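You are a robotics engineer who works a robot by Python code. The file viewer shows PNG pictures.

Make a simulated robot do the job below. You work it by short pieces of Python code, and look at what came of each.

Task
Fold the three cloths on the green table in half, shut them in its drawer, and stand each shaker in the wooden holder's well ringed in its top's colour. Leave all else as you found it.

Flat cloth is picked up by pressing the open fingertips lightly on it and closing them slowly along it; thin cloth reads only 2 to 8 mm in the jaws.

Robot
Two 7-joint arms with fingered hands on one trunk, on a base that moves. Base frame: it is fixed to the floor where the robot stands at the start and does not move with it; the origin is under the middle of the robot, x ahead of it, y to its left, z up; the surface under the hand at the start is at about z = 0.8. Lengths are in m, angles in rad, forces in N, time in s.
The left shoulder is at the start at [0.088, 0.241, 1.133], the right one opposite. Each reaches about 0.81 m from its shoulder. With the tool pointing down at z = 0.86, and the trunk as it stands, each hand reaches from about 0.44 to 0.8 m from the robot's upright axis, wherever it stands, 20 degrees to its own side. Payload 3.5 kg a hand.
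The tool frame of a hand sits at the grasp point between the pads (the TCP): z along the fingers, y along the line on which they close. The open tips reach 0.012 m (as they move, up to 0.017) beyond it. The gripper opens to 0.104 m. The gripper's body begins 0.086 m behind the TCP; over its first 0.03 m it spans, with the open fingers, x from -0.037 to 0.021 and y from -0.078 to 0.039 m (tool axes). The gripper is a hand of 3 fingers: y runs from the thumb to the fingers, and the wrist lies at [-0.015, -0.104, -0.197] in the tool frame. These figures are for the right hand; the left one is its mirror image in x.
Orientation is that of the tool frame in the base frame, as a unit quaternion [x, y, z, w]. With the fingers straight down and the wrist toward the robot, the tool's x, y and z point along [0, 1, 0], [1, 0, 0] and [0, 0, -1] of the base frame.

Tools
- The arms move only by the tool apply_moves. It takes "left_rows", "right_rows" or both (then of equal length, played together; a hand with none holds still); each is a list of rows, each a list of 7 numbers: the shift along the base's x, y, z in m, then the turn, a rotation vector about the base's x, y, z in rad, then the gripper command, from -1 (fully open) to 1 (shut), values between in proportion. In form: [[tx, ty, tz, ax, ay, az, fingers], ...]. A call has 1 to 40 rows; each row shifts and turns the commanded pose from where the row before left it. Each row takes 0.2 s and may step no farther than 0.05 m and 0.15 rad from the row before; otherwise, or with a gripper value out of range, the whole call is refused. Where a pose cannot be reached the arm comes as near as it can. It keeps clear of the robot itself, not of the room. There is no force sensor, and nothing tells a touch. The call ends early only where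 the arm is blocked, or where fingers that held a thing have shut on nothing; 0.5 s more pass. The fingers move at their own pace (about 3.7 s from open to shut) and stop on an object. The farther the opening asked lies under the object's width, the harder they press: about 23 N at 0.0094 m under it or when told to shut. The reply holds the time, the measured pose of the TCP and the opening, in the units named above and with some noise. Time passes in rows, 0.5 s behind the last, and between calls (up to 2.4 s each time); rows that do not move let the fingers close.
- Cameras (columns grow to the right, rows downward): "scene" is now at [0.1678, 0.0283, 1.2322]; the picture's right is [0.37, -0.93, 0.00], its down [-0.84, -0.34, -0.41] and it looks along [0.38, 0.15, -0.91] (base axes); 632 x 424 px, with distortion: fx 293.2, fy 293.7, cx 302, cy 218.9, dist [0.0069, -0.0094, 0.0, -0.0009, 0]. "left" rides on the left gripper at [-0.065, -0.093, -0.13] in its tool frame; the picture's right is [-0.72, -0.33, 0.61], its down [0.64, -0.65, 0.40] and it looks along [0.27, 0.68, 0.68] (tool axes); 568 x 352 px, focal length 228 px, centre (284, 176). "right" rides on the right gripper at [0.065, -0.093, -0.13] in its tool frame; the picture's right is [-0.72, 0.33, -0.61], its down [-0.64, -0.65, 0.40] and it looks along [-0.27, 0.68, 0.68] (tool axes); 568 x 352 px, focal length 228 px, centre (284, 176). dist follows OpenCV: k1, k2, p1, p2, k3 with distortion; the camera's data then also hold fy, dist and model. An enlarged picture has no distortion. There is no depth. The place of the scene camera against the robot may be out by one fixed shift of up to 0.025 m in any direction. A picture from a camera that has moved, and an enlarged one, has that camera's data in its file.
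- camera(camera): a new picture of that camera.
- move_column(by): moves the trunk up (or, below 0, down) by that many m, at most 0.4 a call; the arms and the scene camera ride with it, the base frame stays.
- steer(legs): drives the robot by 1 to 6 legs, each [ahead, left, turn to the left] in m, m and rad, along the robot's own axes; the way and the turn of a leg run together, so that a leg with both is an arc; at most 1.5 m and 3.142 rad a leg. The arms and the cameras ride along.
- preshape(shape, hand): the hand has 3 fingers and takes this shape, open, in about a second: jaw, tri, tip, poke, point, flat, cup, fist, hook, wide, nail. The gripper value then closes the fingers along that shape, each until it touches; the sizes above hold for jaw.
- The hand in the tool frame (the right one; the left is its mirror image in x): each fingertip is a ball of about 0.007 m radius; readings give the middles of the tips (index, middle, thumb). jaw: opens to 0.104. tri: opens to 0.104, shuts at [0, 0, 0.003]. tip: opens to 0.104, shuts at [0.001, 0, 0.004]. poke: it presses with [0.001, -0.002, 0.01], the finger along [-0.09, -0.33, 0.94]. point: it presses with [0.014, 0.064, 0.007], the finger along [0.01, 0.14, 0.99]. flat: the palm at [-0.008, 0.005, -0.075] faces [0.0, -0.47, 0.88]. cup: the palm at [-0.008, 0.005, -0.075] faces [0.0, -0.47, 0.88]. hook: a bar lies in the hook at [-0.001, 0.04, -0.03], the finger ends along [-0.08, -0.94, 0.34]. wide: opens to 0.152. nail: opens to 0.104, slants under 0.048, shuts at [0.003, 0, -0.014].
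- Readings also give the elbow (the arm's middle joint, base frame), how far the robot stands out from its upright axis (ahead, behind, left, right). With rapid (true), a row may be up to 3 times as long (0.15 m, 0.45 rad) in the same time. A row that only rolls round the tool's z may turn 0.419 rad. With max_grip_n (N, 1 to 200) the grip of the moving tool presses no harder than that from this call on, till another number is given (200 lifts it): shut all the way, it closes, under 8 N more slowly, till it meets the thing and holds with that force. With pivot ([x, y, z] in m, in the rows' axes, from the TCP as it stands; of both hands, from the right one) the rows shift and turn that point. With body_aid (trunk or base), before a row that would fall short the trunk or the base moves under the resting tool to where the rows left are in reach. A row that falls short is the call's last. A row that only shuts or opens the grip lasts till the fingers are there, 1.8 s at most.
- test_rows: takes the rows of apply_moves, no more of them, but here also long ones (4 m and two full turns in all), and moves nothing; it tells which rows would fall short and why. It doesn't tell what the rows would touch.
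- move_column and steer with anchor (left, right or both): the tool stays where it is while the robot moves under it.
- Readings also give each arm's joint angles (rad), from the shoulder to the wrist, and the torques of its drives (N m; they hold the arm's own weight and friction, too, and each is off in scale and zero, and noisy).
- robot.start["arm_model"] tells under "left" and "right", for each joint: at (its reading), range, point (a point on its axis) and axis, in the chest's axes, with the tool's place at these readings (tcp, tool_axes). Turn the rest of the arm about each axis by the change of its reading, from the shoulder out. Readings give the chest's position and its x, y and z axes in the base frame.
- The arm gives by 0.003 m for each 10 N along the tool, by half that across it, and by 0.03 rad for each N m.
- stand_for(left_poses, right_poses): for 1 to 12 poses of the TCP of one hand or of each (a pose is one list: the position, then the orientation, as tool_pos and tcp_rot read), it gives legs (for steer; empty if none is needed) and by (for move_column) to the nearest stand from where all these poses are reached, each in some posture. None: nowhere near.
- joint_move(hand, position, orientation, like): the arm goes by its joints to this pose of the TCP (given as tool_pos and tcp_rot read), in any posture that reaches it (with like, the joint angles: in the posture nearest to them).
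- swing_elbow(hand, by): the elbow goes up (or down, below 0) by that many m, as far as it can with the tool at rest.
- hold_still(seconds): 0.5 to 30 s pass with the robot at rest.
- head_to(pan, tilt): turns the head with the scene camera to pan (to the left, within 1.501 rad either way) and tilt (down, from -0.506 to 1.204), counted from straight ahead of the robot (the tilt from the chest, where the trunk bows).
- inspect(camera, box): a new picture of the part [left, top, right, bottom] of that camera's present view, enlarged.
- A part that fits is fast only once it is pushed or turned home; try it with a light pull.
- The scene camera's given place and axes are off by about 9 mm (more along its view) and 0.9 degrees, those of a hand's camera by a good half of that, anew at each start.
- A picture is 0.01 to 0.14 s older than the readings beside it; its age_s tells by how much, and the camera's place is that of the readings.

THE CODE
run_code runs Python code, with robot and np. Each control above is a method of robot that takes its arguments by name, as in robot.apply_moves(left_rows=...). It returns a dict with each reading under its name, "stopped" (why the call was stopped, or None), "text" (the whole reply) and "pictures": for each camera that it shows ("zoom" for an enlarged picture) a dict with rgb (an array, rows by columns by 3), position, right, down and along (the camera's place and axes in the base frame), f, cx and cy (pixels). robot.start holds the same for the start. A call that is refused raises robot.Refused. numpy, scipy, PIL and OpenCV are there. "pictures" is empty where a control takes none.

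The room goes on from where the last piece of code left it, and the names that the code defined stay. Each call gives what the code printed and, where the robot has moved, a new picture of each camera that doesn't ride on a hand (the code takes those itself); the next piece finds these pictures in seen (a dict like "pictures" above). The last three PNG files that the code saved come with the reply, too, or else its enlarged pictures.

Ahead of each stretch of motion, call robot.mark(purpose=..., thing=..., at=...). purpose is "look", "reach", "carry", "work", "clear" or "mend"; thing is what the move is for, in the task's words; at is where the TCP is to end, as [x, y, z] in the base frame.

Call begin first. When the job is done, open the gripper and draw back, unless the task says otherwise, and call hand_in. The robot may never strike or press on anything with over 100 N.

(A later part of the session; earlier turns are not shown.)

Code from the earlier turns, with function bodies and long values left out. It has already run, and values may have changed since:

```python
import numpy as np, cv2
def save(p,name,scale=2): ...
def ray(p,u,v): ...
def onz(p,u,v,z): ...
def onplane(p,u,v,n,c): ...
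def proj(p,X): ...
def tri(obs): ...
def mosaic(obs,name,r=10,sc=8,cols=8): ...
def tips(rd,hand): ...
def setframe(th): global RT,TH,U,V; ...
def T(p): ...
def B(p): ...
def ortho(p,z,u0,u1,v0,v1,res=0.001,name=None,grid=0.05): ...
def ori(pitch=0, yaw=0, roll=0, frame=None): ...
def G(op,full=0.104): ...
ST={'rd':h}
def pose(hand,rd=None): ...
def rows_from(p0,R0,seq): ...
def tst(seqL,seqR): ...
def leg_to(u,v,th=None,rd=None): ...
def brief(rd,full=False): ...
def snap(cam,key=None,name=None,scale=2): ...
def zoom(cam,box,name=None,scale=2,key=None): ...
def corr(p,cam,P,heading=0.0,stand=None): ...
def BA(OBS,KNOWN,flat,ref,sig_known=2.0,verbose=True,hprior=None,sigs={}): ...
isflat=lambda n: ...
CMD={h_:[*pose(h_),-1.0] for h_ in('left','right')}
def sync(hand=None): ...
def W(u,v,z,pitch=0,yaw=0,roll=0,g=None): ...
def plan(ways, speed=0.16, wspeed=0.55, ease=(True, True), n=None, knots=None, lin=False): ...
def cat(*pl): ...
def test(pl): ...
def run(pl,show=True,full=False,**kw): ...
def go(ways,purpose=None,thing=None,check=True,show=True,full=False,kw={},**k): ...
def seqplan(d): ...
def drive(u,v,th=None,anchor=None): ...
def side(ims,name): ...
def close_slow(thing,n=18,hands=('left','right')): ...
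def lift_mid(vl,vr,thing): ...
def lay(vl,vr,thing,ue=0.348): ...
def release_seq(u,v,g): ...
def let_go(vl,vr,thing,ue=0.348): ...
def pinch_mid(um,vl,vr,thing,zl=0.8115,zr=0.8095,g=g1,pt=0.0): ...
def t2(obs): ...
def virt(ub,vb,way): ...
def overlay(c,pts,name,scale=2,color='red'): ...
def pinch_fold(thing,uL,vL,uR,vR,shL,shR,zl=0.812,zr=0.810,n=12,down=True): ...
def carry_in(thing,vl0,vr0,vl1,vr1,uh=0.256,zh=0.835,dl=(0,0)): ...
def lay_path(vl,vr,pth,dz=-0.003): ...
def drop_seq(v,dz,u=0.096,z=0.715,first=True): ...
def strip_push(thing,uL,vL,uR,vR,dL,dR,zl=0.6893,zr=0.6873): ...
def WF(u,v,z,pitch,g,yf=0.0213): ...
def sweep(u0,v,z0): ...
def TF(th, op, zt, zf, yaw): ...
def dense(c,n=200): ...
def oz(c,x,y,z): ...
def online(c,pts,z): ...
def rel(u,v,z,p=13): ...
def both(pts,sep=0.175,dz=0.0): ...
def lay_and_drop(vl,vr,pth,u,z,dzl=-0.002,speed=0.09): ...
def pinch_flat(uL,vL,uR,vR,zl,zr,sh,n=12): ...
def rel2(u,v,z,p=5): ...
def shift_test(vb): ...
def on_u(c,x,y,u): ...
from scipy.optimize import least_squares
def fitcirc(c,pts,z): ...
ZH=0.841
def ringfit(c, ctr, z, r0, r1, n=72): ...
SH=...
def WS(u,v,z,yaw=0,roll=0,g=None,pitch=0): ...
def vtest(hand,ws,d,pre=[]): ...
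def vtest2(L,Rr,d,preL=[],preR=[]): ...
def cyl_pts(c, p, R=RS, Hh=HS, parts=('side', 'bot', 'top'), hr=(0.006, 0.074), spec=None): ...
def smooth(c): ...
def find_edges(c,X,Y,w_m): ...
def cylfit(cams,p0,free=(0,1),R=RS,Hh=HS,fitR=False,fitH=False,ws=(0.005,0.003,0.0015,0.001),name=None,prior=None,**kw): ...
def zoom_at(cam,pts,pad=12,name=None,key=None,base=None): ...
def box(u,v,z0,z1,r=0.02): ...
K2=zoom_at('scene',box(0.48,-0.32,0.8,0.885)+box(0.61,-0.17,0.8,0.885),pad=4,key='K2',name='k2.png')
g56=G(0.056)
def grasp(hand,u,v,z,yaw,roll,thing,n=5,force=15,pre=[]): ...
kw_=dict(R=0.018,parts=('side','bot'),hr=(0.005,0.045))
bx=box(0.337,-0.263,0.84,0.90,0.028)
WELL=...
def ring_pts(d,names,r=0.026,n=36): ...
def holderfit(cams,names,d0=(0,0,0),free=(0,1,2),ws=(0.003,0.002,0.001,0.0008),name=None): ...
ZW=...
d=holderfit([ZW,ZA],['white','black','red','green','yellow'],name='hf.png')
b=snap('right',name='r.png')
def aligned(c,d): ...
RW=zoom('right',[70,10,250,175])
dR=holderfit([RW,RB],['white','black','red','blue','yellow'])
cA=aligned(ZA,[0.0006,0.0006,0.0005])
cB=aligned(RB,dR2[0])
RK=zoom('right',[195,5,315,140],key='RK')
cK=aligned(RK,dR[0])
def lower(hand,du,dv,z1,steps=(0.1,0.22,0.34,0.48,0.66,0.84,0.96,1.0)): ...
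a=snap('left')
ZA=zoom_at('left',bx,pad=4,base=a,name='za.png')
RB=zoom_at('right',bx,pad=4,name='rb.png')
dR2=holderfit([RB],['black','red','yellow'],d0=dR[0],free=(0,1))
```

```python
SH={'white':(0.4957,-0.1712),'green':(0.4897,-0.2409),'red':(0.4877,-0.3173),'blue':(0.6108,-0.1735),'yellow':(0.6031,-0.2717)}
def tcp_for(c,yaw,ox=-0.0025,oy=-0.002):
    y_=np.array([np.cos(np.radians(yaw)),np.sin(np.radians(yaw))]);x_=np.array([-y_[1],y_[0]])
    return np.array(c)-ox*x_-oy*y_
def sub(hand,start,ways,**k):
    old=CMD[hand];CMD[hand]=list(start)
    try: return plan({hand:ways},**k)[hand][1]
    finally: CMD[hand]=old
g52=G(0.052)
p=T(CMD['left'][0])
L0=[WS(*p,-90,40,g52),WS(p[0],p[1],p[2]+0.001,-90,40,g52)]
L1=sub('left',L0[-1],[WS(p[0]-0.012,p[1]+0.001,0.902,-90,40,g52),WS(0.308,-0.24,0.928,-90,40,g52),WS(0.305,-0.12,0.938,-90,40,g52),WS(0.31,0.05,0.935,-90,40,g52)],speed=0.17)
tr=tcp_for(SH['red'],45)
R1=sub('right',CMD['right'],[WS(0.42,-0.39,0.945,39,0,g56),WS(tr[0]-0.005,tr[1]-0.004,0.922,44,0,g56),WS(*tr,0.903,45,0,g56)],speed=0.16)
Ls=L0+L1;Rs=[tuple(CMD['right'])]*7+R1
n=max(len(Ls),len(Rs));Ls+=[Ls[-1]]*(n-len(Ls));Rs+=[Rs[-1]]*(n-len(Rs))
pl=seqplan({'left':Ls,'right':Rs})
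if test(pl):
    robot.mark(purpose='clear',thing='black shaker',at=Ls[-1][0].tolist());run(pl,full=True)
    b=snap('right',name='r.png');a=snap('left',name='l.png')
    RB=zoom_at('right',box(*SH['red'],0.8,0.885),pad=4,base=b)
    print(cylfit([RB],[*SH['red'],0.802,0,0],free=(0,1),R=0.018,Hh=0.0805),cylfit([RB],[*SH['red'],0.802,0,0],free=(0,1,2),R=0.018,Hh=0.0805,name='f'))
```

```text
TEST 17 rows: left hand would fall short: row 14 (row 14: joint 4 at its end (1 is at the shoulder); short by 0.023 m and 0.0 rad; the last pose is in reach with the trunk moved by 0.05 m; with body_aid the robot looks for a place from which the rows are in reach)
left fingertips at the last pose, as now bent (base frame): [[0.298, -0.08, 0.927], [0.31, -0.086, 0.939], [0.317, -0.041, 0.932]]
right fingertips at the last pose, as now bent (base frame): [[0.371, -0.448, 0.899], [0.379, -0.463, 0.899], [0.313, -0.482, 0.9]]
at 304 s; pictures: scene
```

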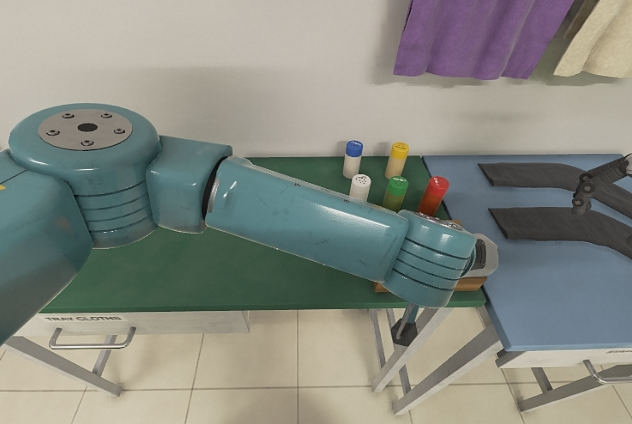

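```python
L1=sub('left',L0[-1],[WS(p[0]-0.010,p[1]+0.001,0.905,-90,40,g52),WS(0.316,-0.245,0.930,-90,40,g52),WS(0.335,-0.12,0.936,-90,40,g52),WS(0.362,0.05,0.925,-90,40,g52)],speed=0.17)
Ls=L0+L1;Rs=[tuple(CMD['right'])]*7+R1
n=max(len(Ls),len(Rs));Ls+=[Ls[-1]]*(n-len(Ls));Rs+=[Rs[-1]]*(n-len(Rs))
pl=seqplan({'left':Ls,'right':Rs})
if test(pl):
    robot.mark(purpose='clear',thing='black shaker',at=Ls[-1][0].tolist());run(pl,full=True)
    b=snap('right',name='r.png');a=snap('left',name='l.png')
    RB=zoom_at('right',box(*SH['red'],0.8,0.885),pad=4,base=b)
    print(cylfit([RB],[*SH['red'],0.802,0,0],free=(0,1),R=0.018,Hh=0.0805),cylfit([RB],[*SH['red'],0.802,0,0],free=(0,1,2),R=0.018,Hh=0.0805,name='f'))
```

```text
TEST 17 rows: every row is in reach
t 309.2 stopped None base uv [-0.1165 -0.0516] hd-TH -0.0130 chest [-0.0512 -0.0514  1.1365] out [0.67, 0.24, 0.54, 0.52]
  left [0.3615 0.0497 0.9246] yaw,roll,pitch [-90.   40.3  -0. ] open 0.0515 elbow [0.1643 0.4208 1.106 ] q [1.63, 0.979, -1.618, 2.339, 0.806, -0.757, -0.157] tq [13.26, 0.23, 8.68, 0.85, -0.34, 0.61, 0.06]
     tips [[-0.0053, 0.0329, 0.0037], [0.0114, 0.0329, 0.0036], [-0.0003, -0.0338, 0.0034]] [0.3599 0.0168 0.9183 0.3726 0.0168 0.9292 0.3635 0.0835 0.9218]
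  right [ 0.4868 -0.3142  0.903 ] yaw,roll,pitch [44.9  0.1 -0.2] open 0.0543 elbow [ 0.1695 -0.494   1.036 ] q [1.239, 0.792, -0.838, 1.454, 1.365, -1.237, -0.332] tq [11.37, 2.46, 5.57, 2.16, 0.26, 0.72, 0.12]
     tips [[0.0056, 0.0352, 0.0039], [-0.0111, 0.0333, 0.0037], [0.0, -0.0355, 0.0033]] [ 0.5078 -0.2854  0.899   0.5182 -0.2986  0.8991  0.4616 -0.3393  0.8998]
(array([ 0.4855, -0.3211,  0.802 ,  0.    ,  0.    ]), 0.018, 0.0805, 0.00011, 60) (array([ 0.4848, -0.3212,  0.8036,  0.    ,  0.    ]), 0.018, 0.0805, 9e-05, 58)
at 309 s; pictures: scene, r.png, l.png, f0.png
```

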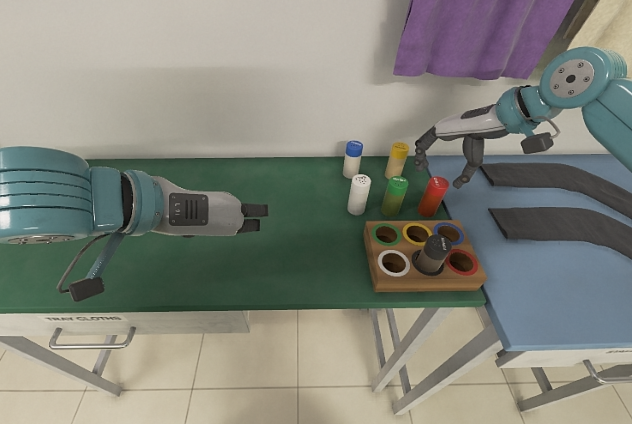

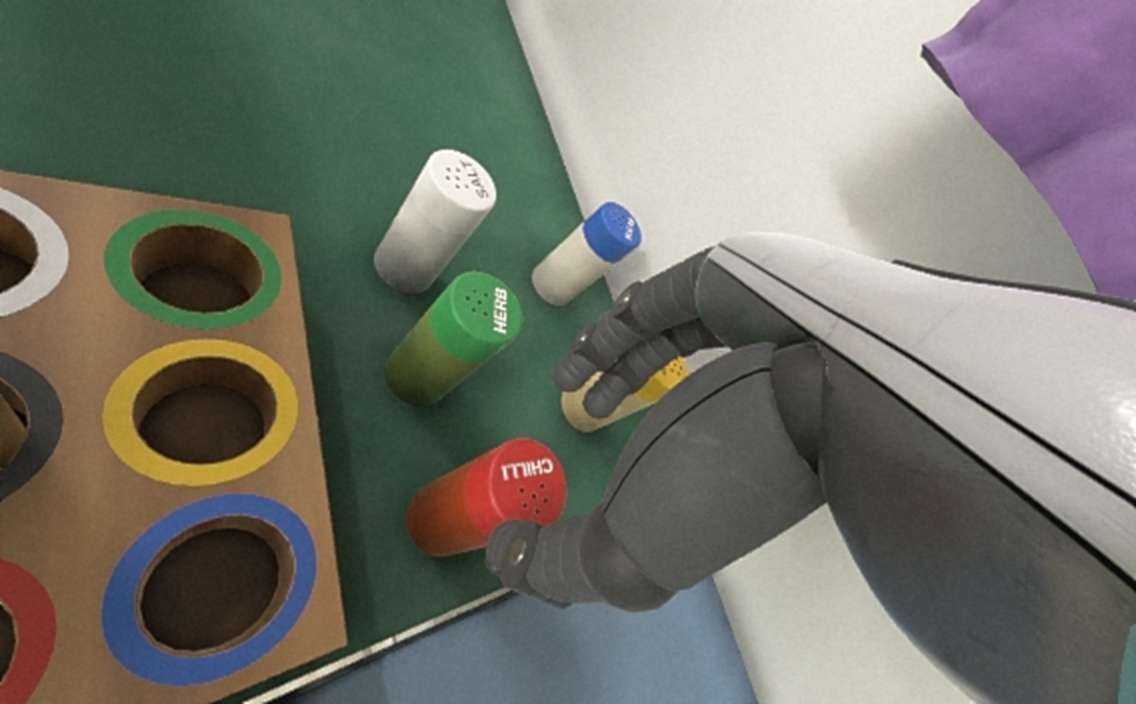

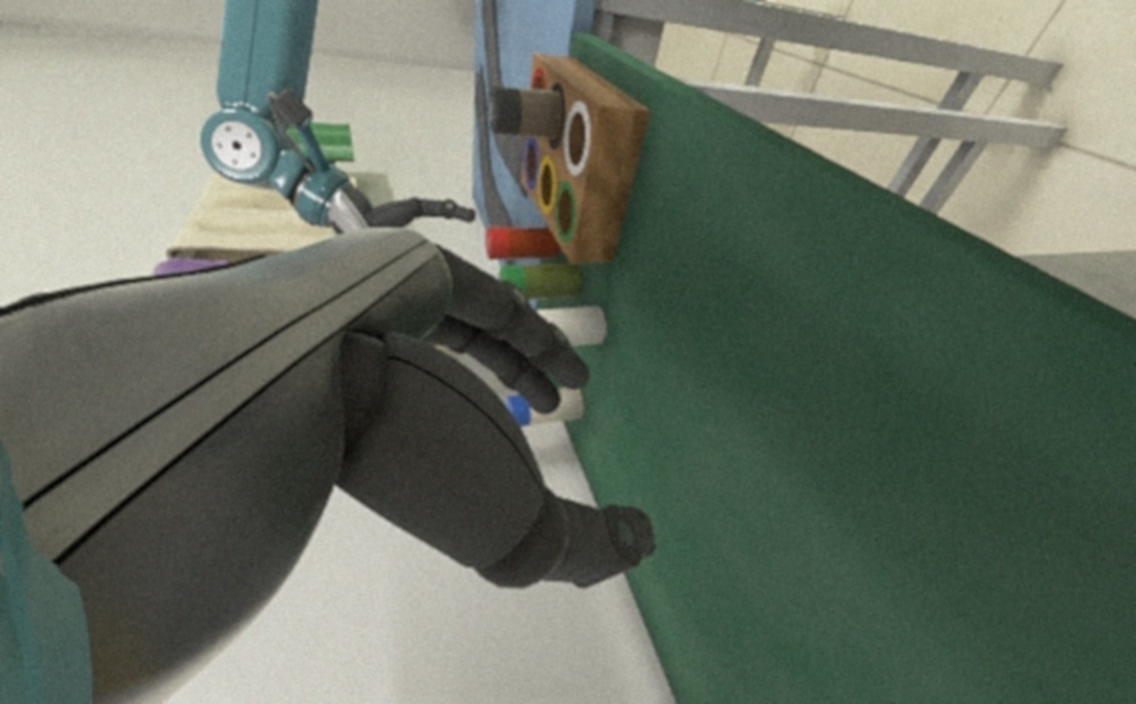

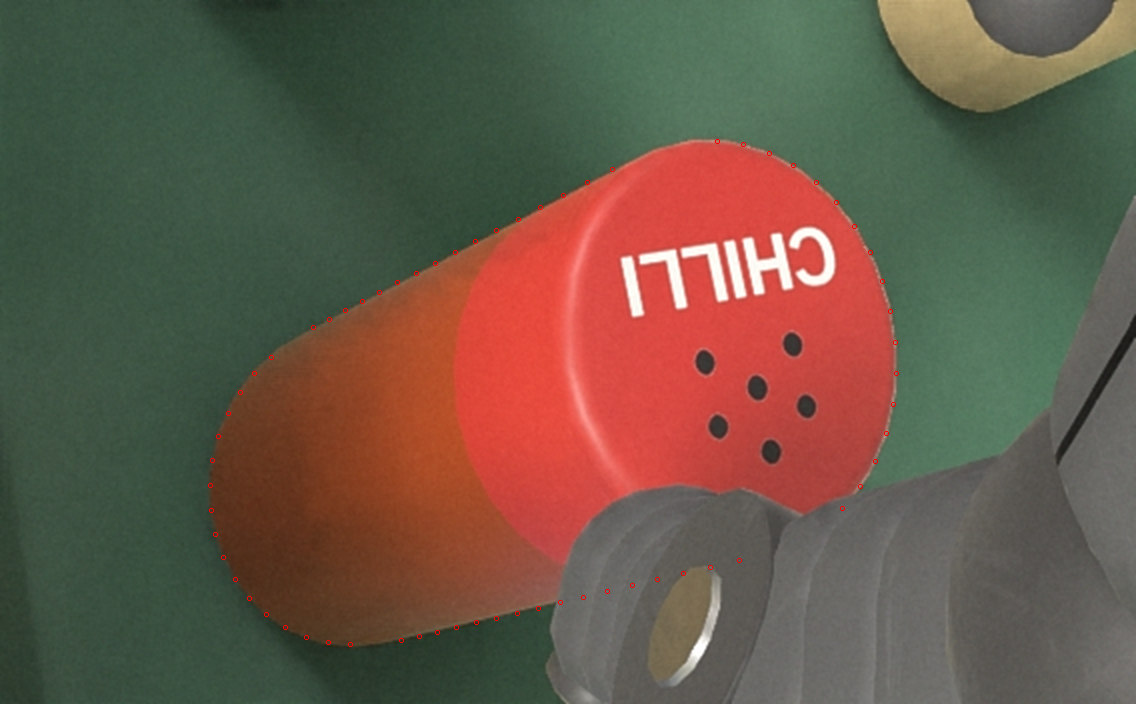

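```python
rd=ST['rd']
tp=np.array([[0.5078,-0.2854,0.899],[0.5182,-0.2986,0.8991],[0.4616,-0.3393,0.8998]])
def circ_overlay(c,ctrs,r,name):
    pts=[]
    for x in ctrs:
        X=B(x);d=X-c['position'];d/=np.linalg.norm(d);e1=np.cross(d,[0,0,1]);e1/=np.linalg.norm(e1);e2=np.cross(d,e1)
        pts+=[X]+[X+r*(np.cos(t)*e1+np.sin(t)*e2) for t in np.linspace(0,2*np.pi,20,endpoint=False)]
    overlay(c,pts,name)
z1=zoom_at('right',tp,pad=14,base=b);circ_overlay(z1,tp,0.007,'t1.png')
z2=zoom_at('scene',tp,pad=10);circ_overlay(z2,tp,0.007,'t2.png')
```

```text
at 309 s; pictures: t1.png, t2.png
```

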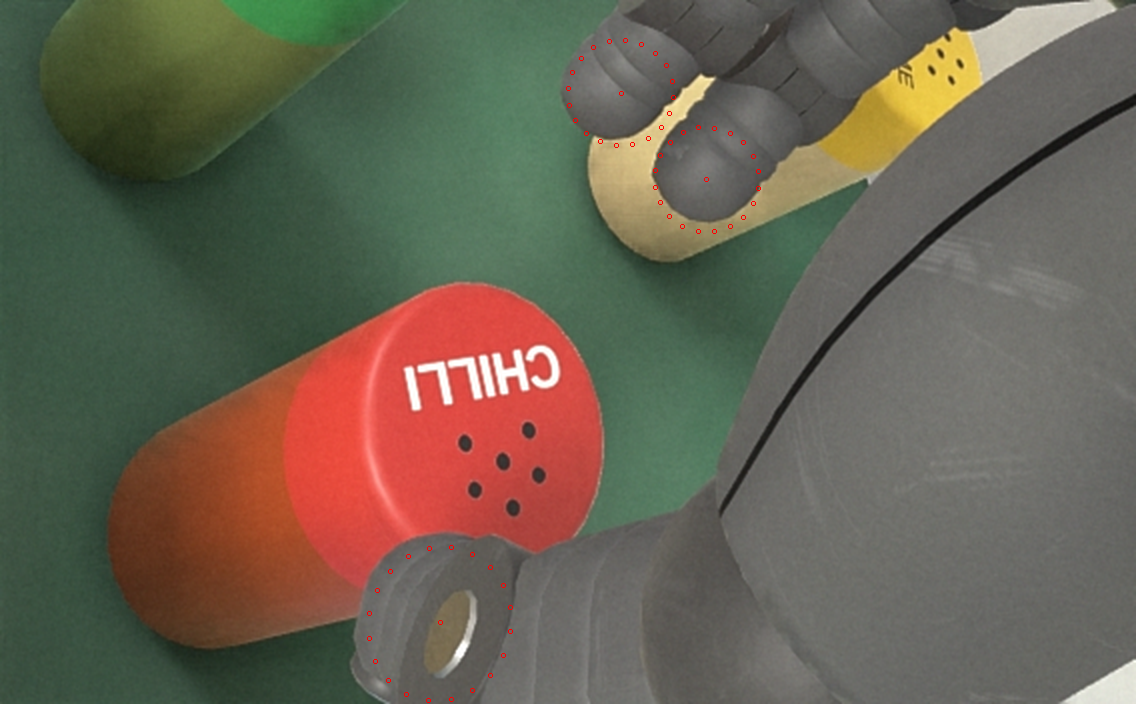

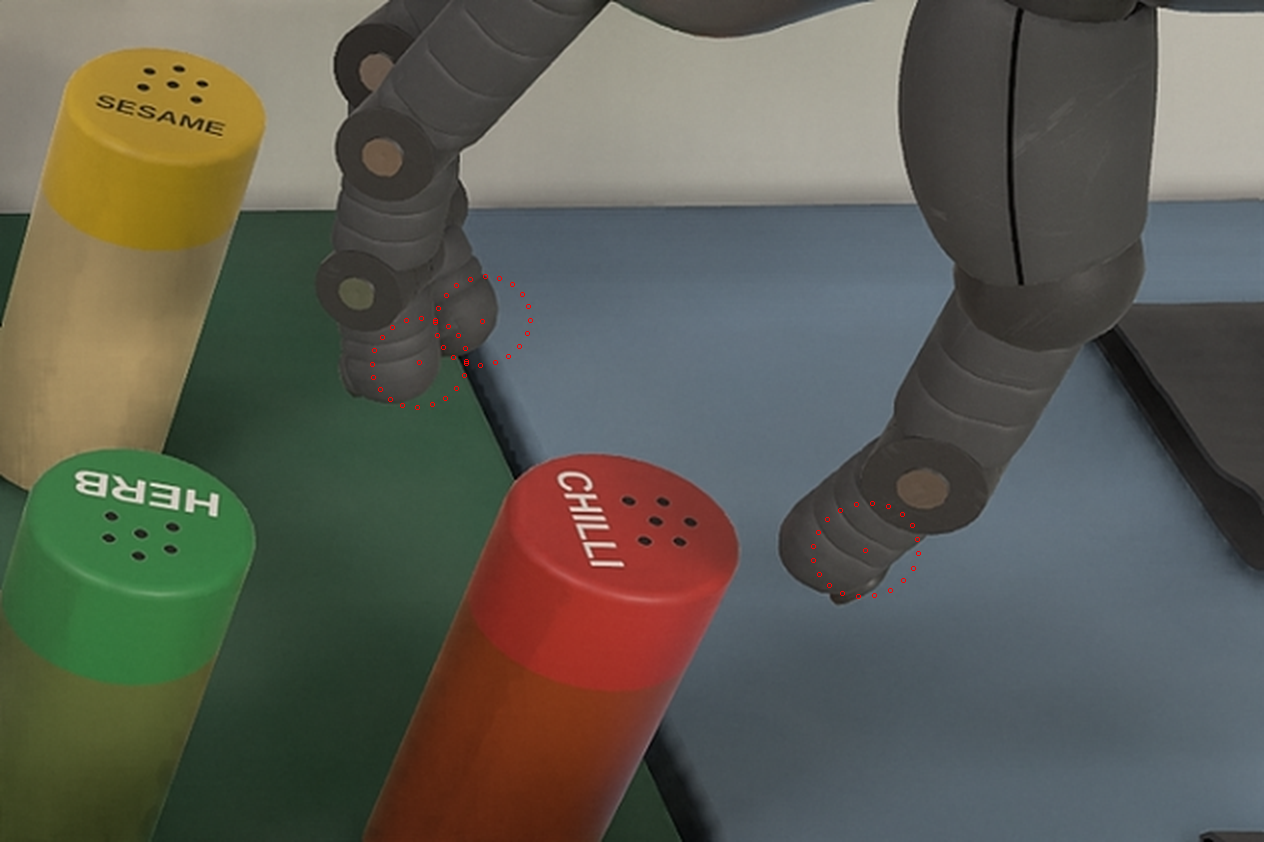

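```python
RW=zoom('right',[0,85,190,352])
dW=holderfit([RW],['green','yellow','blue'],d0=(-0.003,-0.0035,0));print(dW)
cred=np.array([0.4847,-0.3217]);tr=tcp_for(cred,45)
rd=grasp('right',*tr,0.868,45,0,'red shaker')
RB=zoom_at('right',box(*cred,0.8,0.885),pad=4)
fit=cylfit([RB],[0.4853,-0.3211,0.8028,0,0],free=(0,1),R=0.018,Hh=0.0805,parts=('side','bot'),hr=(0.005,0.05),name='f');print(fit,rd['right_opening'] if 'right_opening' in rd else list(rd.keys()))
```

```text
(array([-0.0021, -0.0037,  0.0006]), 0.00013, 108)
TEST 7 rows: every row is in reach
t 312.3 stopped None base uv [-0.1165 -0.0516] hd-TH -0.0130 chest [-0.0512 -0.0514  1.1365] out [0.66, 0.24, 0.54, 0.52]
  left [0.3615 0.0495 0.9245] yaw,roll,pitch [-90.   40.3  -0. ] open 0.0515 elbow [0.1643 0.4208 1.106 ] q [1.63, 0.979, -1.618, 2.339, 0.806, -0.757, -0.157] tq [13.0, 0.87, 8.71, 0.92, -0.33, 0.65, 0.04]
     tips [[-0.0053, 0.0329, 0.0037], [0.0114, 0.0329, 0.0036], [-0.0003, -0.0338, 0.0034]] [0.3599 0.0166 0.9182 0.3725 0.0166 0.9291 0.3634 0.0833 0.9217]
  right [ 0.4845 -0.3189  0.8685] yaw,roll,pitch [44.8  0.1 -0.1] open 0.0283 elbow [ 0.1613 -0.495   1.022 ] q [1.168, 0.798, -0.84, 1.44, 1.353, -1.169, -0.372] tq [11.03, 2.72, 5.33, 2.06, 0.32, 0.65, 0.04]
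     tips [[0.0059, 0.0188, 0.0042], [-0.011, 0.0205, 0.0036], [-0.0008, -0.0252, 0.0032]] [ 0.4937 -0.3015  0.8643  0.5068 -0.3123  0.8649  0.4672 -0.3373  0.8653]
(array([ 0.4837, -0.3227,  0.8028,  0.    ,  0.    ]), 0.018, 0.0805, 7e-05, 41) 0.0283
at 312 s; pictures: scene, f0.png
```

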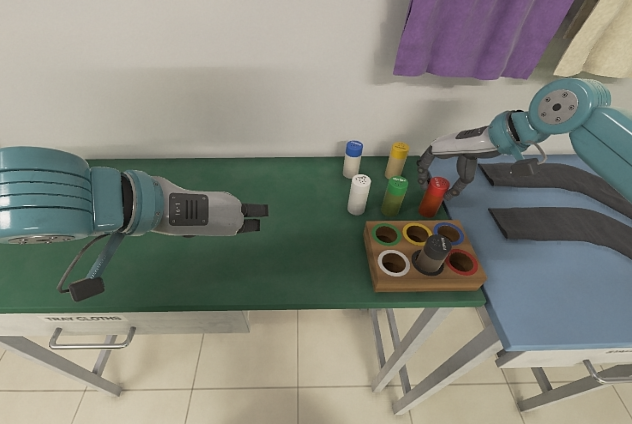

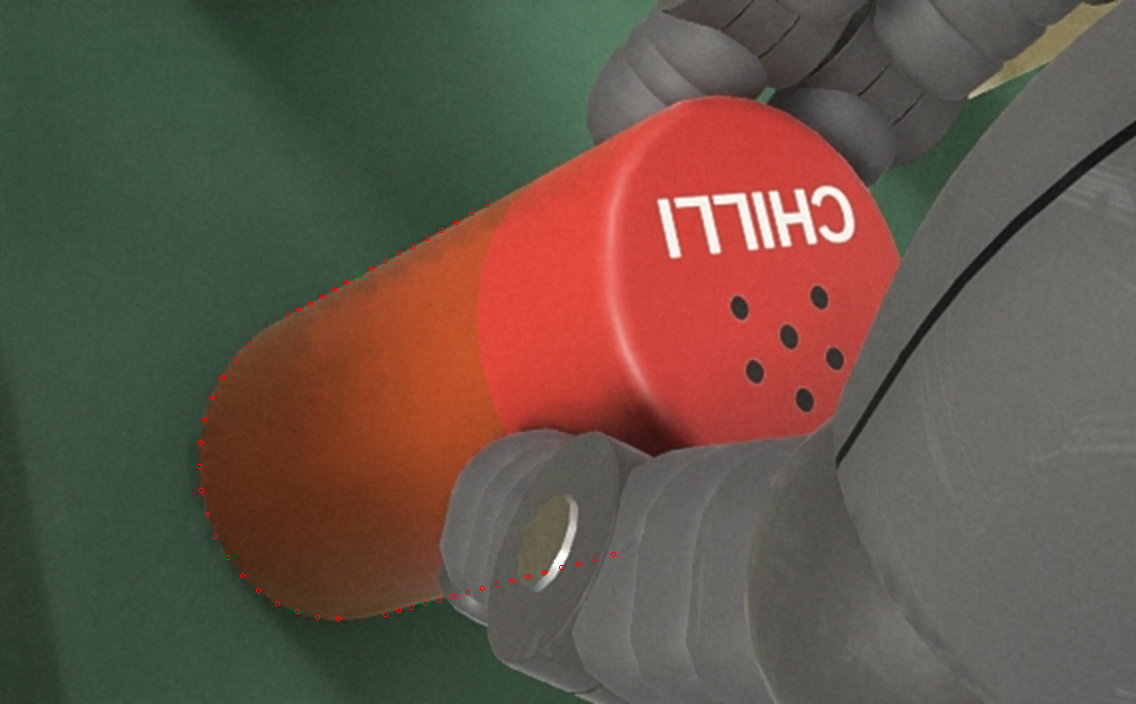

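```python
def hover_check(k,zb,names,cams=('right','scene','left'),d0={'right':(-0.0023,-0.0036,0.0005),'scene':(0,0,0),'left':(0,0,0)},hrs={}):
    bx=box(*WELL[k],0.84,0.89,0.028);out=[]
    for cam in cams:
        c=zoom_at(cam,bx,pad=3)
        if cam=='left': d=holderfit([c],names,d0=d0[cam],free=(0,1,2),ws=(0.005,0.003,0.002,0.001))
        else: d=holderfit([c],names,d0=d0[cam],free=(0,1))
        ca=aligned(c,d[0]);k2=dict(hr=hrs.get(cam,(0.004,0.04)))
        f=cylfit([(ca,k2)],[*WELL[k],zb,0,0],free=(0,1),**kw_)
        print(cam,'holder',d,'offset',(f[0][:2]-WELL[k]).round(4),f[3:]);out.append((ca,k2))
    f=cylfit(out,[*WELL[k],zb,0,0],free=(0,1,2),name='f',**kw_);print('joint',(f[0][:2]-WELL[k]).round(4),f)
    f2=cylfit(out,f[0],free=(0,1,2,3,4),ws=(0.002,0.001),**kw_);print('tilt',(f2[0][:2]-WELL[k]).round(4),f2)
    return out
w=dict(right=[WS(0.482,-0.319,0.893,45),WS(0.462,-0.319,0.921,45),WS(0.40,-0.3195,0.927,45),WS(0.348,-0.319,0.922,45),WS(0.3356,-0.3187,0.917,45)])
go(w,'carry','red shaker',speed=0.13,full=False)
o=hover_check('red',0.8515,['red','blue','black'],cams=('right','scene'))
```

```text
TEST 10 rows: every row is in reach
t 314.9 stopped None base uv [-0.1164 -0.0516] hd-TH -0.0130 chest [-0.0509 -0.0514  1.1357] out [0.51, 0.24, 0.54, 0.6]
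  left [0.3615 0.0495 0.9246] yaw,roll,pitch [-90.   40.3  -0. ] open 0.0515 elbow [0.1643 0.4208 1.106 ] q [1.634, 0.981, -1.616, 2.34, 0.808, -0.759, -0.157] tq [13.03, 0.3, 8.57, 0.95, -0.3, 0.67, 0.03]
  right [ 0.3356 -0.3191  0.9177] yaw,roll,pitch [44.9 -0.1 -0.1] open 0.0288 elbow [ 0.0557 -0.5747  1.069 ] q [0.981, 1.26, -0.738, 2.152, 1.436, -1.108, -0.012] tq [6.57, 4.39, 5.83, 0.48, 0.22, 0.78, -0.01]
right holder (array([-0.0023, -0.0036,  0.0005]), 0.0001, 49) offset [-0.0004  0.0007] (0.00012, 45)
scene holder (array([-0.    , -0.0001,  0.    ]), 7e-05, 58) offset [-0.0001  0.0012] (6e-05, 47)
joint [0.0003 0.0007] (array([ 0.3374, -0.3182,  0.8506,  0.    ,  0.    ]), 0.018, 0.08, 0.00011, 90)
tilt [-0.0002  0.0011] (array([ 0.3369, -0.3178,  0.8508,  0.0296, -0.0218]), 0.018, 0.08, 9e-05, 91)
at 315 s; pictures: scene, f0.png, f1.png
```

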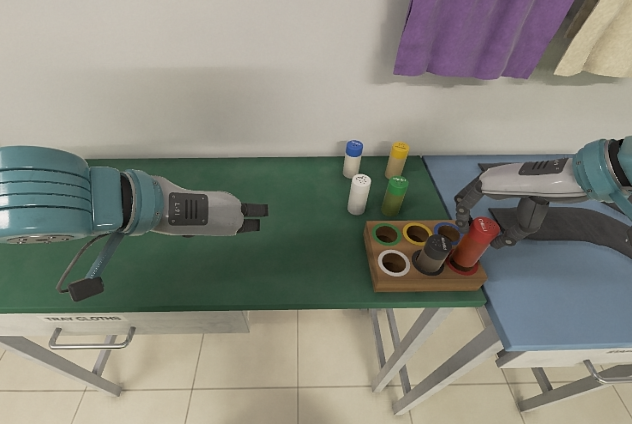

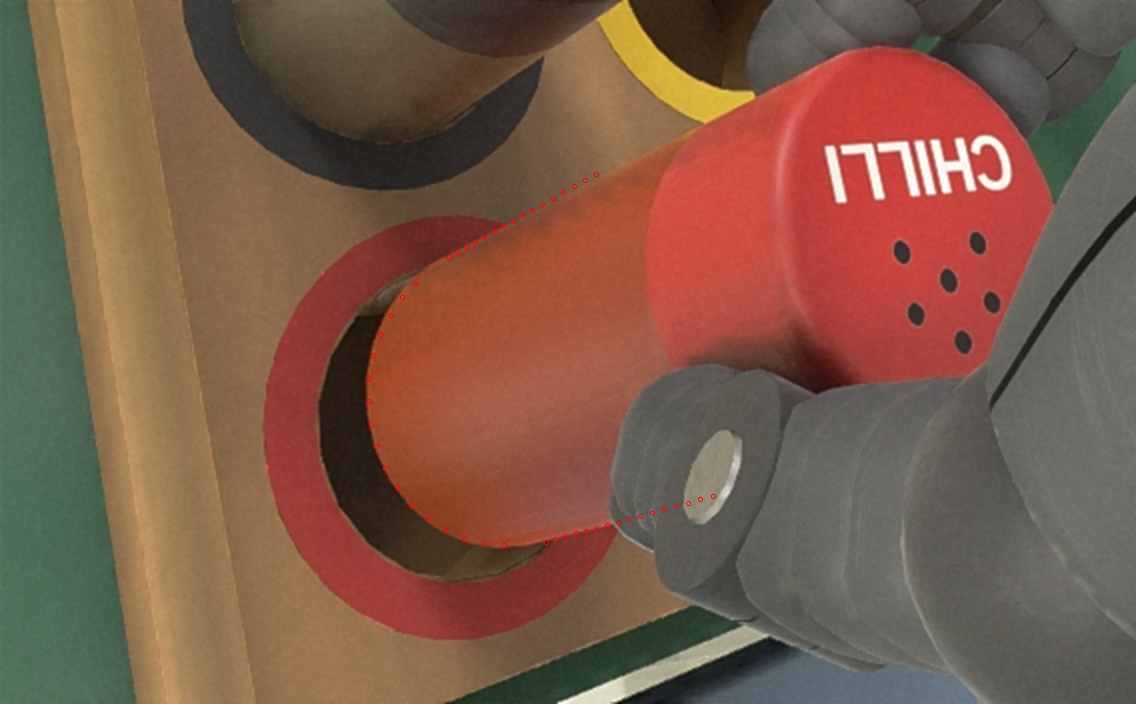

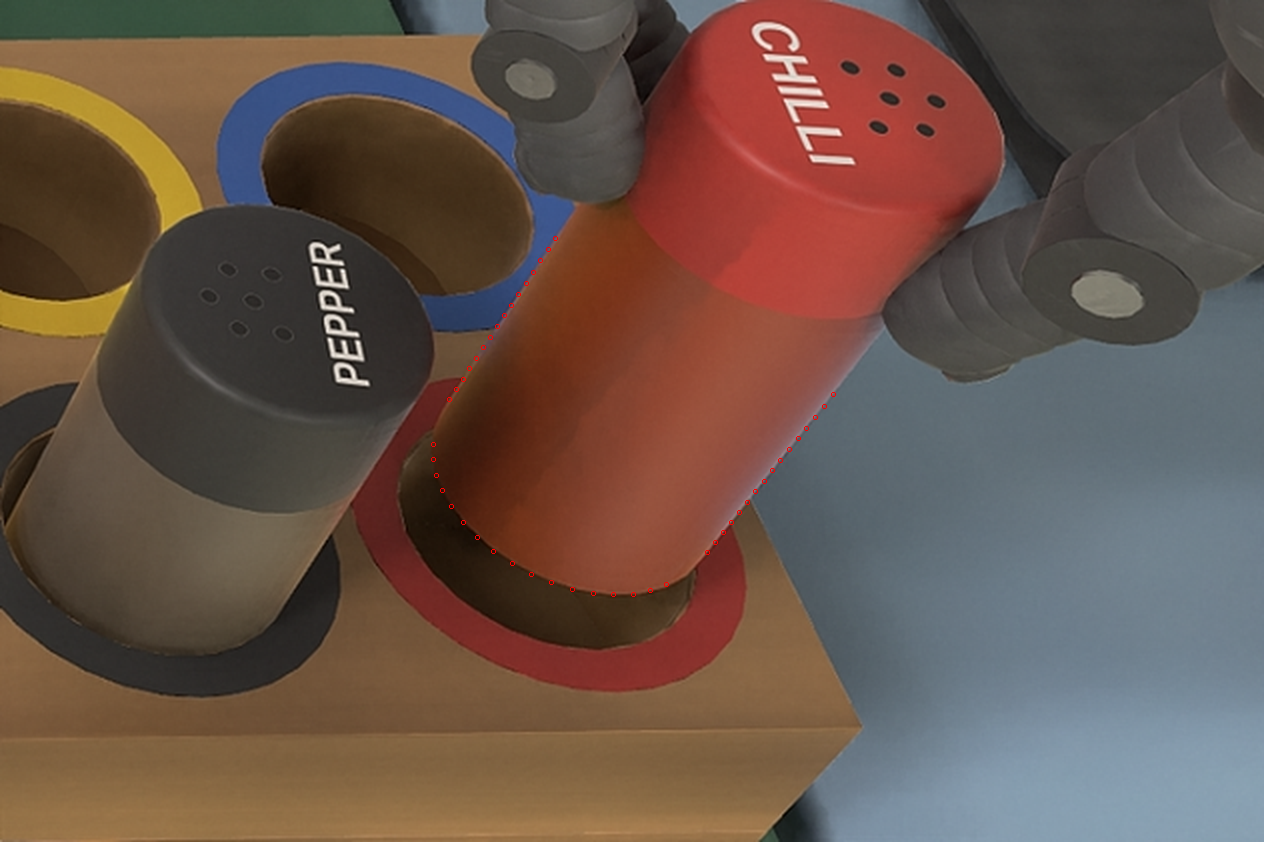

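```python
g44=G(0.044)
def seated(rd,z1,tol=0.0015):
    dz=T(np.array(rd['right_tool_pos']))[2]-z1;print('lag',round(dz,4),'open',rd['right_opening']);return rd['stopped'] is None and dz<tol
def release_then(thing,nxt,ways,gr=None,speed=0.15,wspeed=0.6):
    gr=g44 if gr is None else gr
    p,R_,_=CMD['right'];up=lambda dz:(p+[0,0,dz],R_,gr)
    s0=[up(0),up(0.001),up(0.007),up(0.019),up(0.035)]
    old=CMD['right'];CMD['right']=list(s0[-1]);s1=plan({'right':ways},speed=speed,wspeed=wspeed,ease=(False,True))['right'][1];CMD['right']=old
    pl=seqplan({'right':s0+s1})
    if test(pl):
        robot.mark(purpose='reach' if nxt else 'clear',thing=nxt or thing,at=[float(x) for x in ways[-1][0]]);return run(pl)
rd=lower('right',0.0,-0.0009,0.8778)
RB=zoom_at('scene',box(*WELL['red'],0.84,0.89,0.028),pad=3,name='in.png')
if seated(rd,0.8778):
    release_then('red shaker','yellow shaker',[WS(0.37,-0.317,0.935,52,-5,G(0.048)),WS(0.47,-0.295,0.935,76,-26,g56),WS(0.545,-0.275,0.912,88,-37,g56),WS(0.568,-0.2722,0.893,90,-38,g56)])
    b=snap('right',name='r.png');c0=[0.6007,-0.2755,0.8028,0,0]
    RB=zoom_at('right',box(*c0[:2],0.8,0.885),pad=4,base=b)
    print(cylfit([RB],c0,free=(0,1),R=0.018,Hh=0.0805),cylfit([RB],c0,free=(0,1,2),R=0.018,Hh=0.0805,name='f'))
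```

```text
t 316.6 stopped None base uv [-0.1165 -0.0516] hd-TH -0.0130 chest [-0.0512 -0.0513  1.1358] out [0.51, 0.24, 0.54, 0.59]
  left [0.3612 0.0496 0.9248] yaw,roll,pitch [-90.   40.3  -0. ] open 0.0515 elbow [0.1643 0.4208 1.106 ] q [1.634, 0.981, -1.616, 2.34, 0.808, -0.759, -0.157] tq [12.54, 0.51, 8.51, 0.47, -0.36, 0.69, 0.0]
     tips [[-0.0053, 0.0329, 0.0037], [0.0114, 0.0329, 0.0036], [-0.0003, -0.0338, 0.0034]] [0.3596 0.0167 0.9185 0.3723 0.0167 0.9294 0.3632 0.0834 0.922 ]
  right [ 0.3348 -0.32    0.8801] yaw,roll,pitch [44.9  0.1 -0.1] open 0.0288 elbow [ 0.0503 -0.5746  1.06  ] q [0.894, 1.258, -0.775, 2.135, 1.367, -1.012, -0.035] tq [5.21, 3.76, 4.9, 0.4, -0.25, 0.55, -0.04]
     tips [[0.0059, 0.0188, 0.0042], [-0.011, 0.0205, 0.0036], [-0.0003, -0.0244, 0.0032]] [ 0.344  -0.3025  0.8759  0.3571 -0.3133  0.8765  0.3177 -0.3374  0.8769]
lag 0.0023 open 0.0288
at 317 s; pictures: scene, in.png
```

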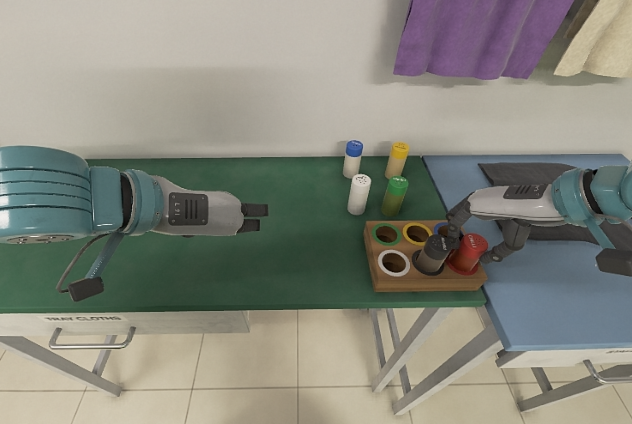

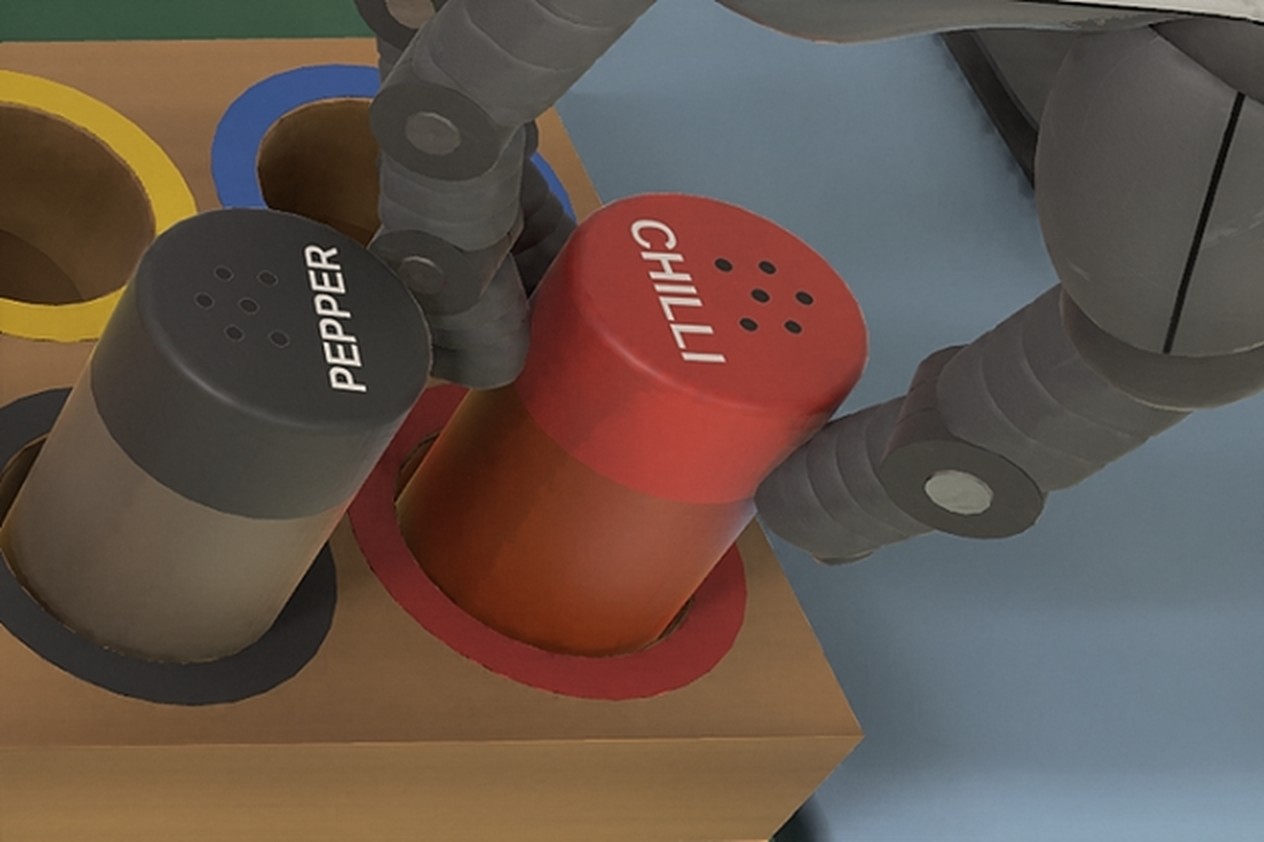

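```python
CMD['right'][0]=CMD['right'][0].copy()
release_then('red shaker','yellow shaker',[WS(0.37,-0.317,0.935,52,-5,G(0.048)),WS(0.47,-0.295,0.935,76,-26,g56),WS(0.545,-0.275,0.912,88,-37,g56),WS(0.568,-0.2722,0.893,90,-38,g56)])
b=snap('right',name='r.png');c0=[0.6007,-0.2755,0.8028,0,0]
RB=zoom_at('right',box(*c0[:2],0.8,0.885),pad=4,base=b)
print(cylfit([RB],c0,free=(0,1),R=0.018,Hh=0.0805),cylfit([RB],c0,free=(0,1,2),R=0.018,Hh=0.0805,name='f'))
```

```text
TEST 16 rows: every row is in reach
t 321.1 stopped None base uv [-0.1165 -0.0516] hd-TH -0.0130 chest [-0.0511 -0.0514  1.1361] out [0.71, 0.24, 0.54, 0.48]
  left [0.3614 0.0494 0.9247] yaw,roll,pitch [-90.   40.3  -0. ] open 0.0515 elbow [0.1643 0.4208 1.106 ] q [1.632, 0.979, -1.618, 2.339, 0.808, -0.759, -0.157] tq [12.68, 1.35, 8.59, 0.76, -0.31, 0.74, 0.0]
  right [ 0.5675 -0.2724  0.8932] yaw,roll,pitch [ 90.  -38.1   0. ] open 0.0546 elbow [ 0.1922 -0.4554  1.015 ] q [1.213, 0.63, -0.819, 1.246, 1.482, -1.004, -1.513] tq [12.28, 2.0, 4.95, 2.55, 0.48, 0.75, 0.07]
(array([ 0.6   , -0.2769,  0.8028,  0.    ,  0.    ]), 0.018, 0.0805, 0.00016, 58) (array([ 0.6005, -0.2767,  0.8023,  0.    ,  0.    ]), 0.018, 0.0805, 9e-05, 57)
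at 321 s; pictures: scene, r.png, f0.png
```

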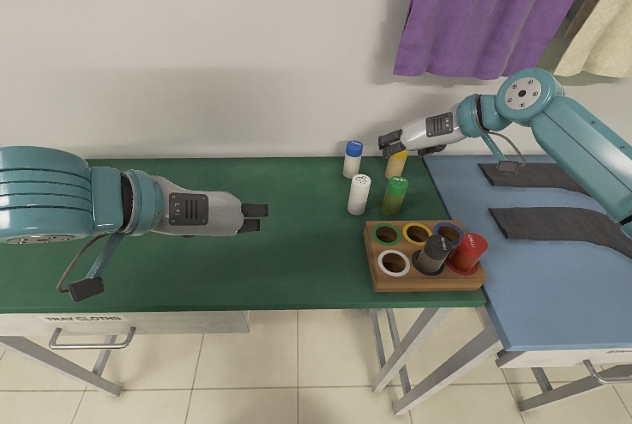

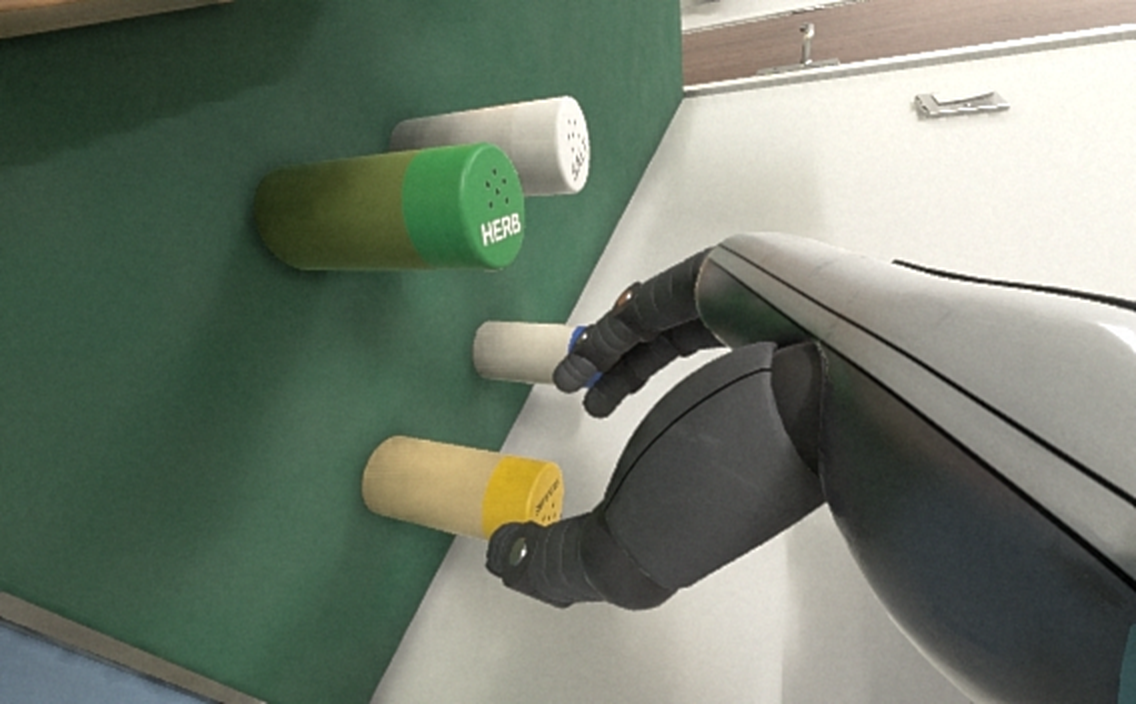

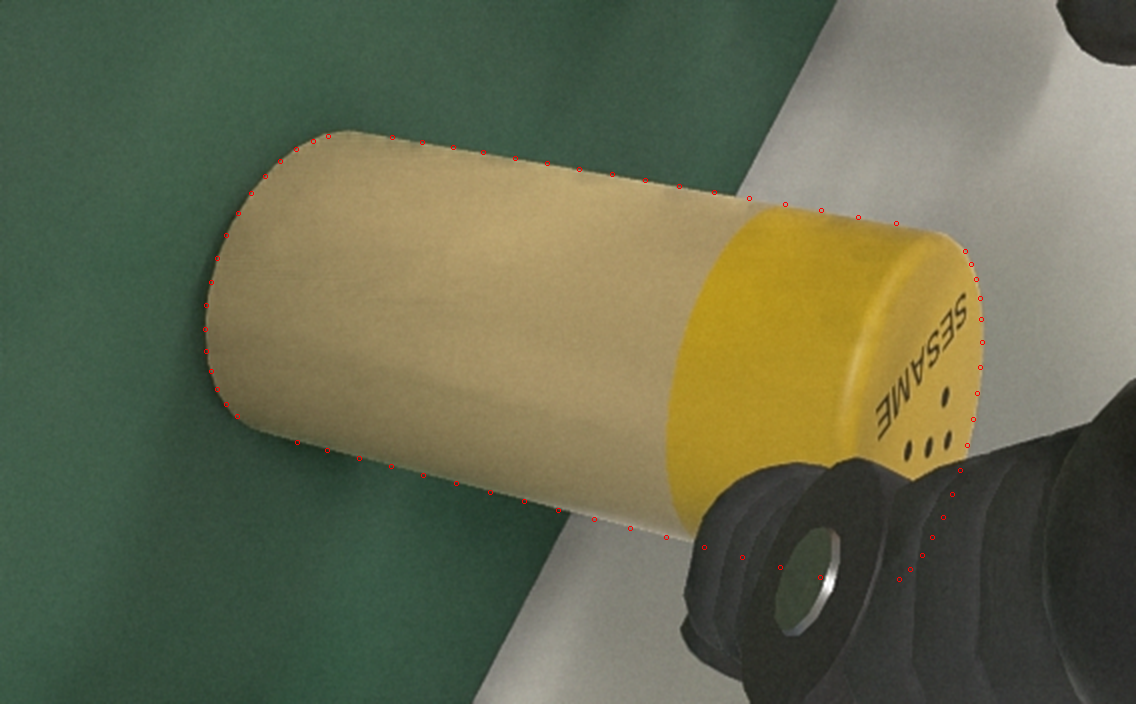

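```python
p_t=B([0.4868+0.0025,-0.3142+0.0045,0.903]);R_t=ori(0,45,0)
def toolpt(c,x,y,xt):
    o,d=ray(c,x/2-0.25,y/2-0.25);o=R_t.inv().apply(o-p_t);d=R_t.inv().apply(d);return (o+d*(xt-o[0])/d[0]).round(4)
for nm,x,y,xt in [('th tip',830,545,0),('th IP',923,488,0.009),('th MCP',1050,265,0),('th meta',1030,100,0),('ix tip',390,355,0.006),('ix DIP',356,292,0.0145),('ix PIP',381,157,0.016),('ix prox',540,20,0.009),('mid PIP',377,72,-0.003)]: print(nm,toolpt(z2,x,y,xt))
```

```text
th tip [-0.     -0.036   0.0042]
th IP [ 0.009  -0.0451 -0.018 ]
th MCP [ 0.     -0.0445 -0.0522]
th meta [ 0.     -0.0325 -0.0732]
ix tip [0.006  0.0344 0.0037]
ix DIP [ 0.0145  0.0402 -0.0103]
ix PIP [ 0.016   0.043  -0.0348]
ix prox [ 0.009   0.0302 -0.0613]
mid PIP [-0.003   0.0546 -0.0352]
at 321 s; pictures: none, as the robot has not moved
```

```python
def inhand(c0,name='g'):
    RB=zoom_at('right',box(*c0,0.8,0.885),pad=4)
    f=cylfit([RB],[*c0,0.8025,0,0],free=(0,1),R=0.018,Hh=0.0805,parts=('side','bot'),hr=(0.005,0.05),name=name)
    off=f[0][:2]-T(np.array(ST['rd']['right_tool_pos']))[:2];print('in hand',f,off.round(4));return off
def rot2(o,deg):
    a_=np.radians(deg);return np.array([[np.cos(a_),-np.sin(a_)],[np.sin(a_),np.cos(a_)]])@o
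DW=np.array([-0.0023,-0.0037])
rd=grasp('right',0.5968,-0.2733,0.866,90,-38,'yellow shaker')
off=inhand((0.6005,-0.2767))
if 0.022<rd['right_opening']<0.036 and np.linalg.norm(off-[0.0037,-0.0034])<0.003:
    t=np.array(WELL['yellow'])+DW-rot2(off,5)
    w=dict(right=[WS(0.591,-0.275,0.888,90,-38),WS(0.555,-0.290,0.916,91,-38),WS(0.485,-0.300,0.924,92,-38),WS(0.425,-0.283,0.924,94,-38),WS(t[0]+0.006,t[1]-0.004,0.919,95,-38),WS(*t,0.9145,95,-38)])
    go(w,'carry','yellow shaker',speed=0.13)
    o=hover_check('yellow',0.851,['yellow','blue','green'],cams=('right','scene'))
```

```text
TEST 7 rows: every row is in reach
t 323.9 stopped None base uv [-0.1165 -0.0516] hd-TH -0.0130 chest [-0.051  -0.0514  1.136 ] out [0.74, 0.24, 0.54, 0.44]
  left [0.3615 0.0496 0.9246] yaw,roll,pitch [-90.   40.3  -0. ] open 0.0515 elbow [0.1643 0.4208 1.106 ] q [1.632, 0.979, -1.618, 2.339, 0.808, -0.759, -0.157] tq [13.16, 0.81, 8.62, 0.87, -0.3, 0.66, 0.02]
     tips [[-0.0053, 0.0329, 0.0037], [0.0114, 0.0329, 0.0036], [-0.0003, -0.0338, 0.0034]] [0.3598 0.0167 0.9183 0.3725 0.0167 0.9292 0.3634 0.0834 0.9218]
  right [ 0.5969 -0.2734  0.8664] yaw,roll,pitch [ 90.  -38.1   0. ] open 0.03 elbow [ 0.2115 -0.4246  1.015 ] q [1.246, 0.513, -0.81, 0.991, 1.511, -0.99, -1.691] tq [13.33, 1.04, 4.66, 2.84, 0.7, 0.62, 0.01]
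     tips [[0.0056, 0.0193, 0.0042], [-0.0109, 0.022, 0.0043], [0.0004, -0.0233, 0.0028]] [ 0.5951 -0.2541  0.8596  0.6081 -0.2514  0.8697  0.5983 -0.2967  0.8639]
in hand (array([ 0.6006, -0.2746,  0.8025,  0.    ,  0.    ]), 0.018, 0.0805, 8e-05, 48) [ 0.0037 -0.0012]
TEST 12 rows: every row is in reach
t 326.7 stopped None base uv [-0.1165 -0.0516] hd-TH -0.0130 chest [-0.0509 -0.0514  1.1359] out [0.53, 0.24, 0.54, 0.58]
  left [0.3615 0.0496 0.9245] yaw,roll,pitch [-90.   40.3  -0. ] open 0.0515 elbow [0.1643 0.4208 1.106 ] q [1.632, 0.979, -1.618, 2.339, 0.808, -0.759, -0.157] tq [12.94, 0.38, 8.66, 0.99, -0.35, 0.65, 0.02]
  right [ 0.3904 -0.2657  0.9152] yaw,roll,pitch [ 95.  -38.2  -0.1] open 0.028 elbow [ 0.0777 -0.5567  1.035 ] q [0.925, 1.121, -0.756, 2.1, 1.468, -0.883, -1.136] tq [7.68, 3.88, 5.71, 1.35, 0.36, 0.89, 0.03]
right holder (array([-0.0035, -0.005 ,  0.0005]), 0.00015, 38) offset [0.001  0.0003] (9e-05, 49)
scene holder (array([-0.0002, -0.0001,  0.    ]), 6e-05, 78) offset [0.0007 0.0009] (7e-05, 47)
joint [0.0013 0.0005] (array([ 0.3982, -0.2626,  0.8504,  0.    ,  0.    ]), 0.018, 0.08, 6e-05, 95)
tilt [0.0013 0.0006] (array([ 0.3982, -0.2625,  0.8504, -0.0011, -0.0009]), 0.018, 0.08, 5e-05, 95)
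at 327 s; pictures: scene, g0.png, f0.png, f1.png
```

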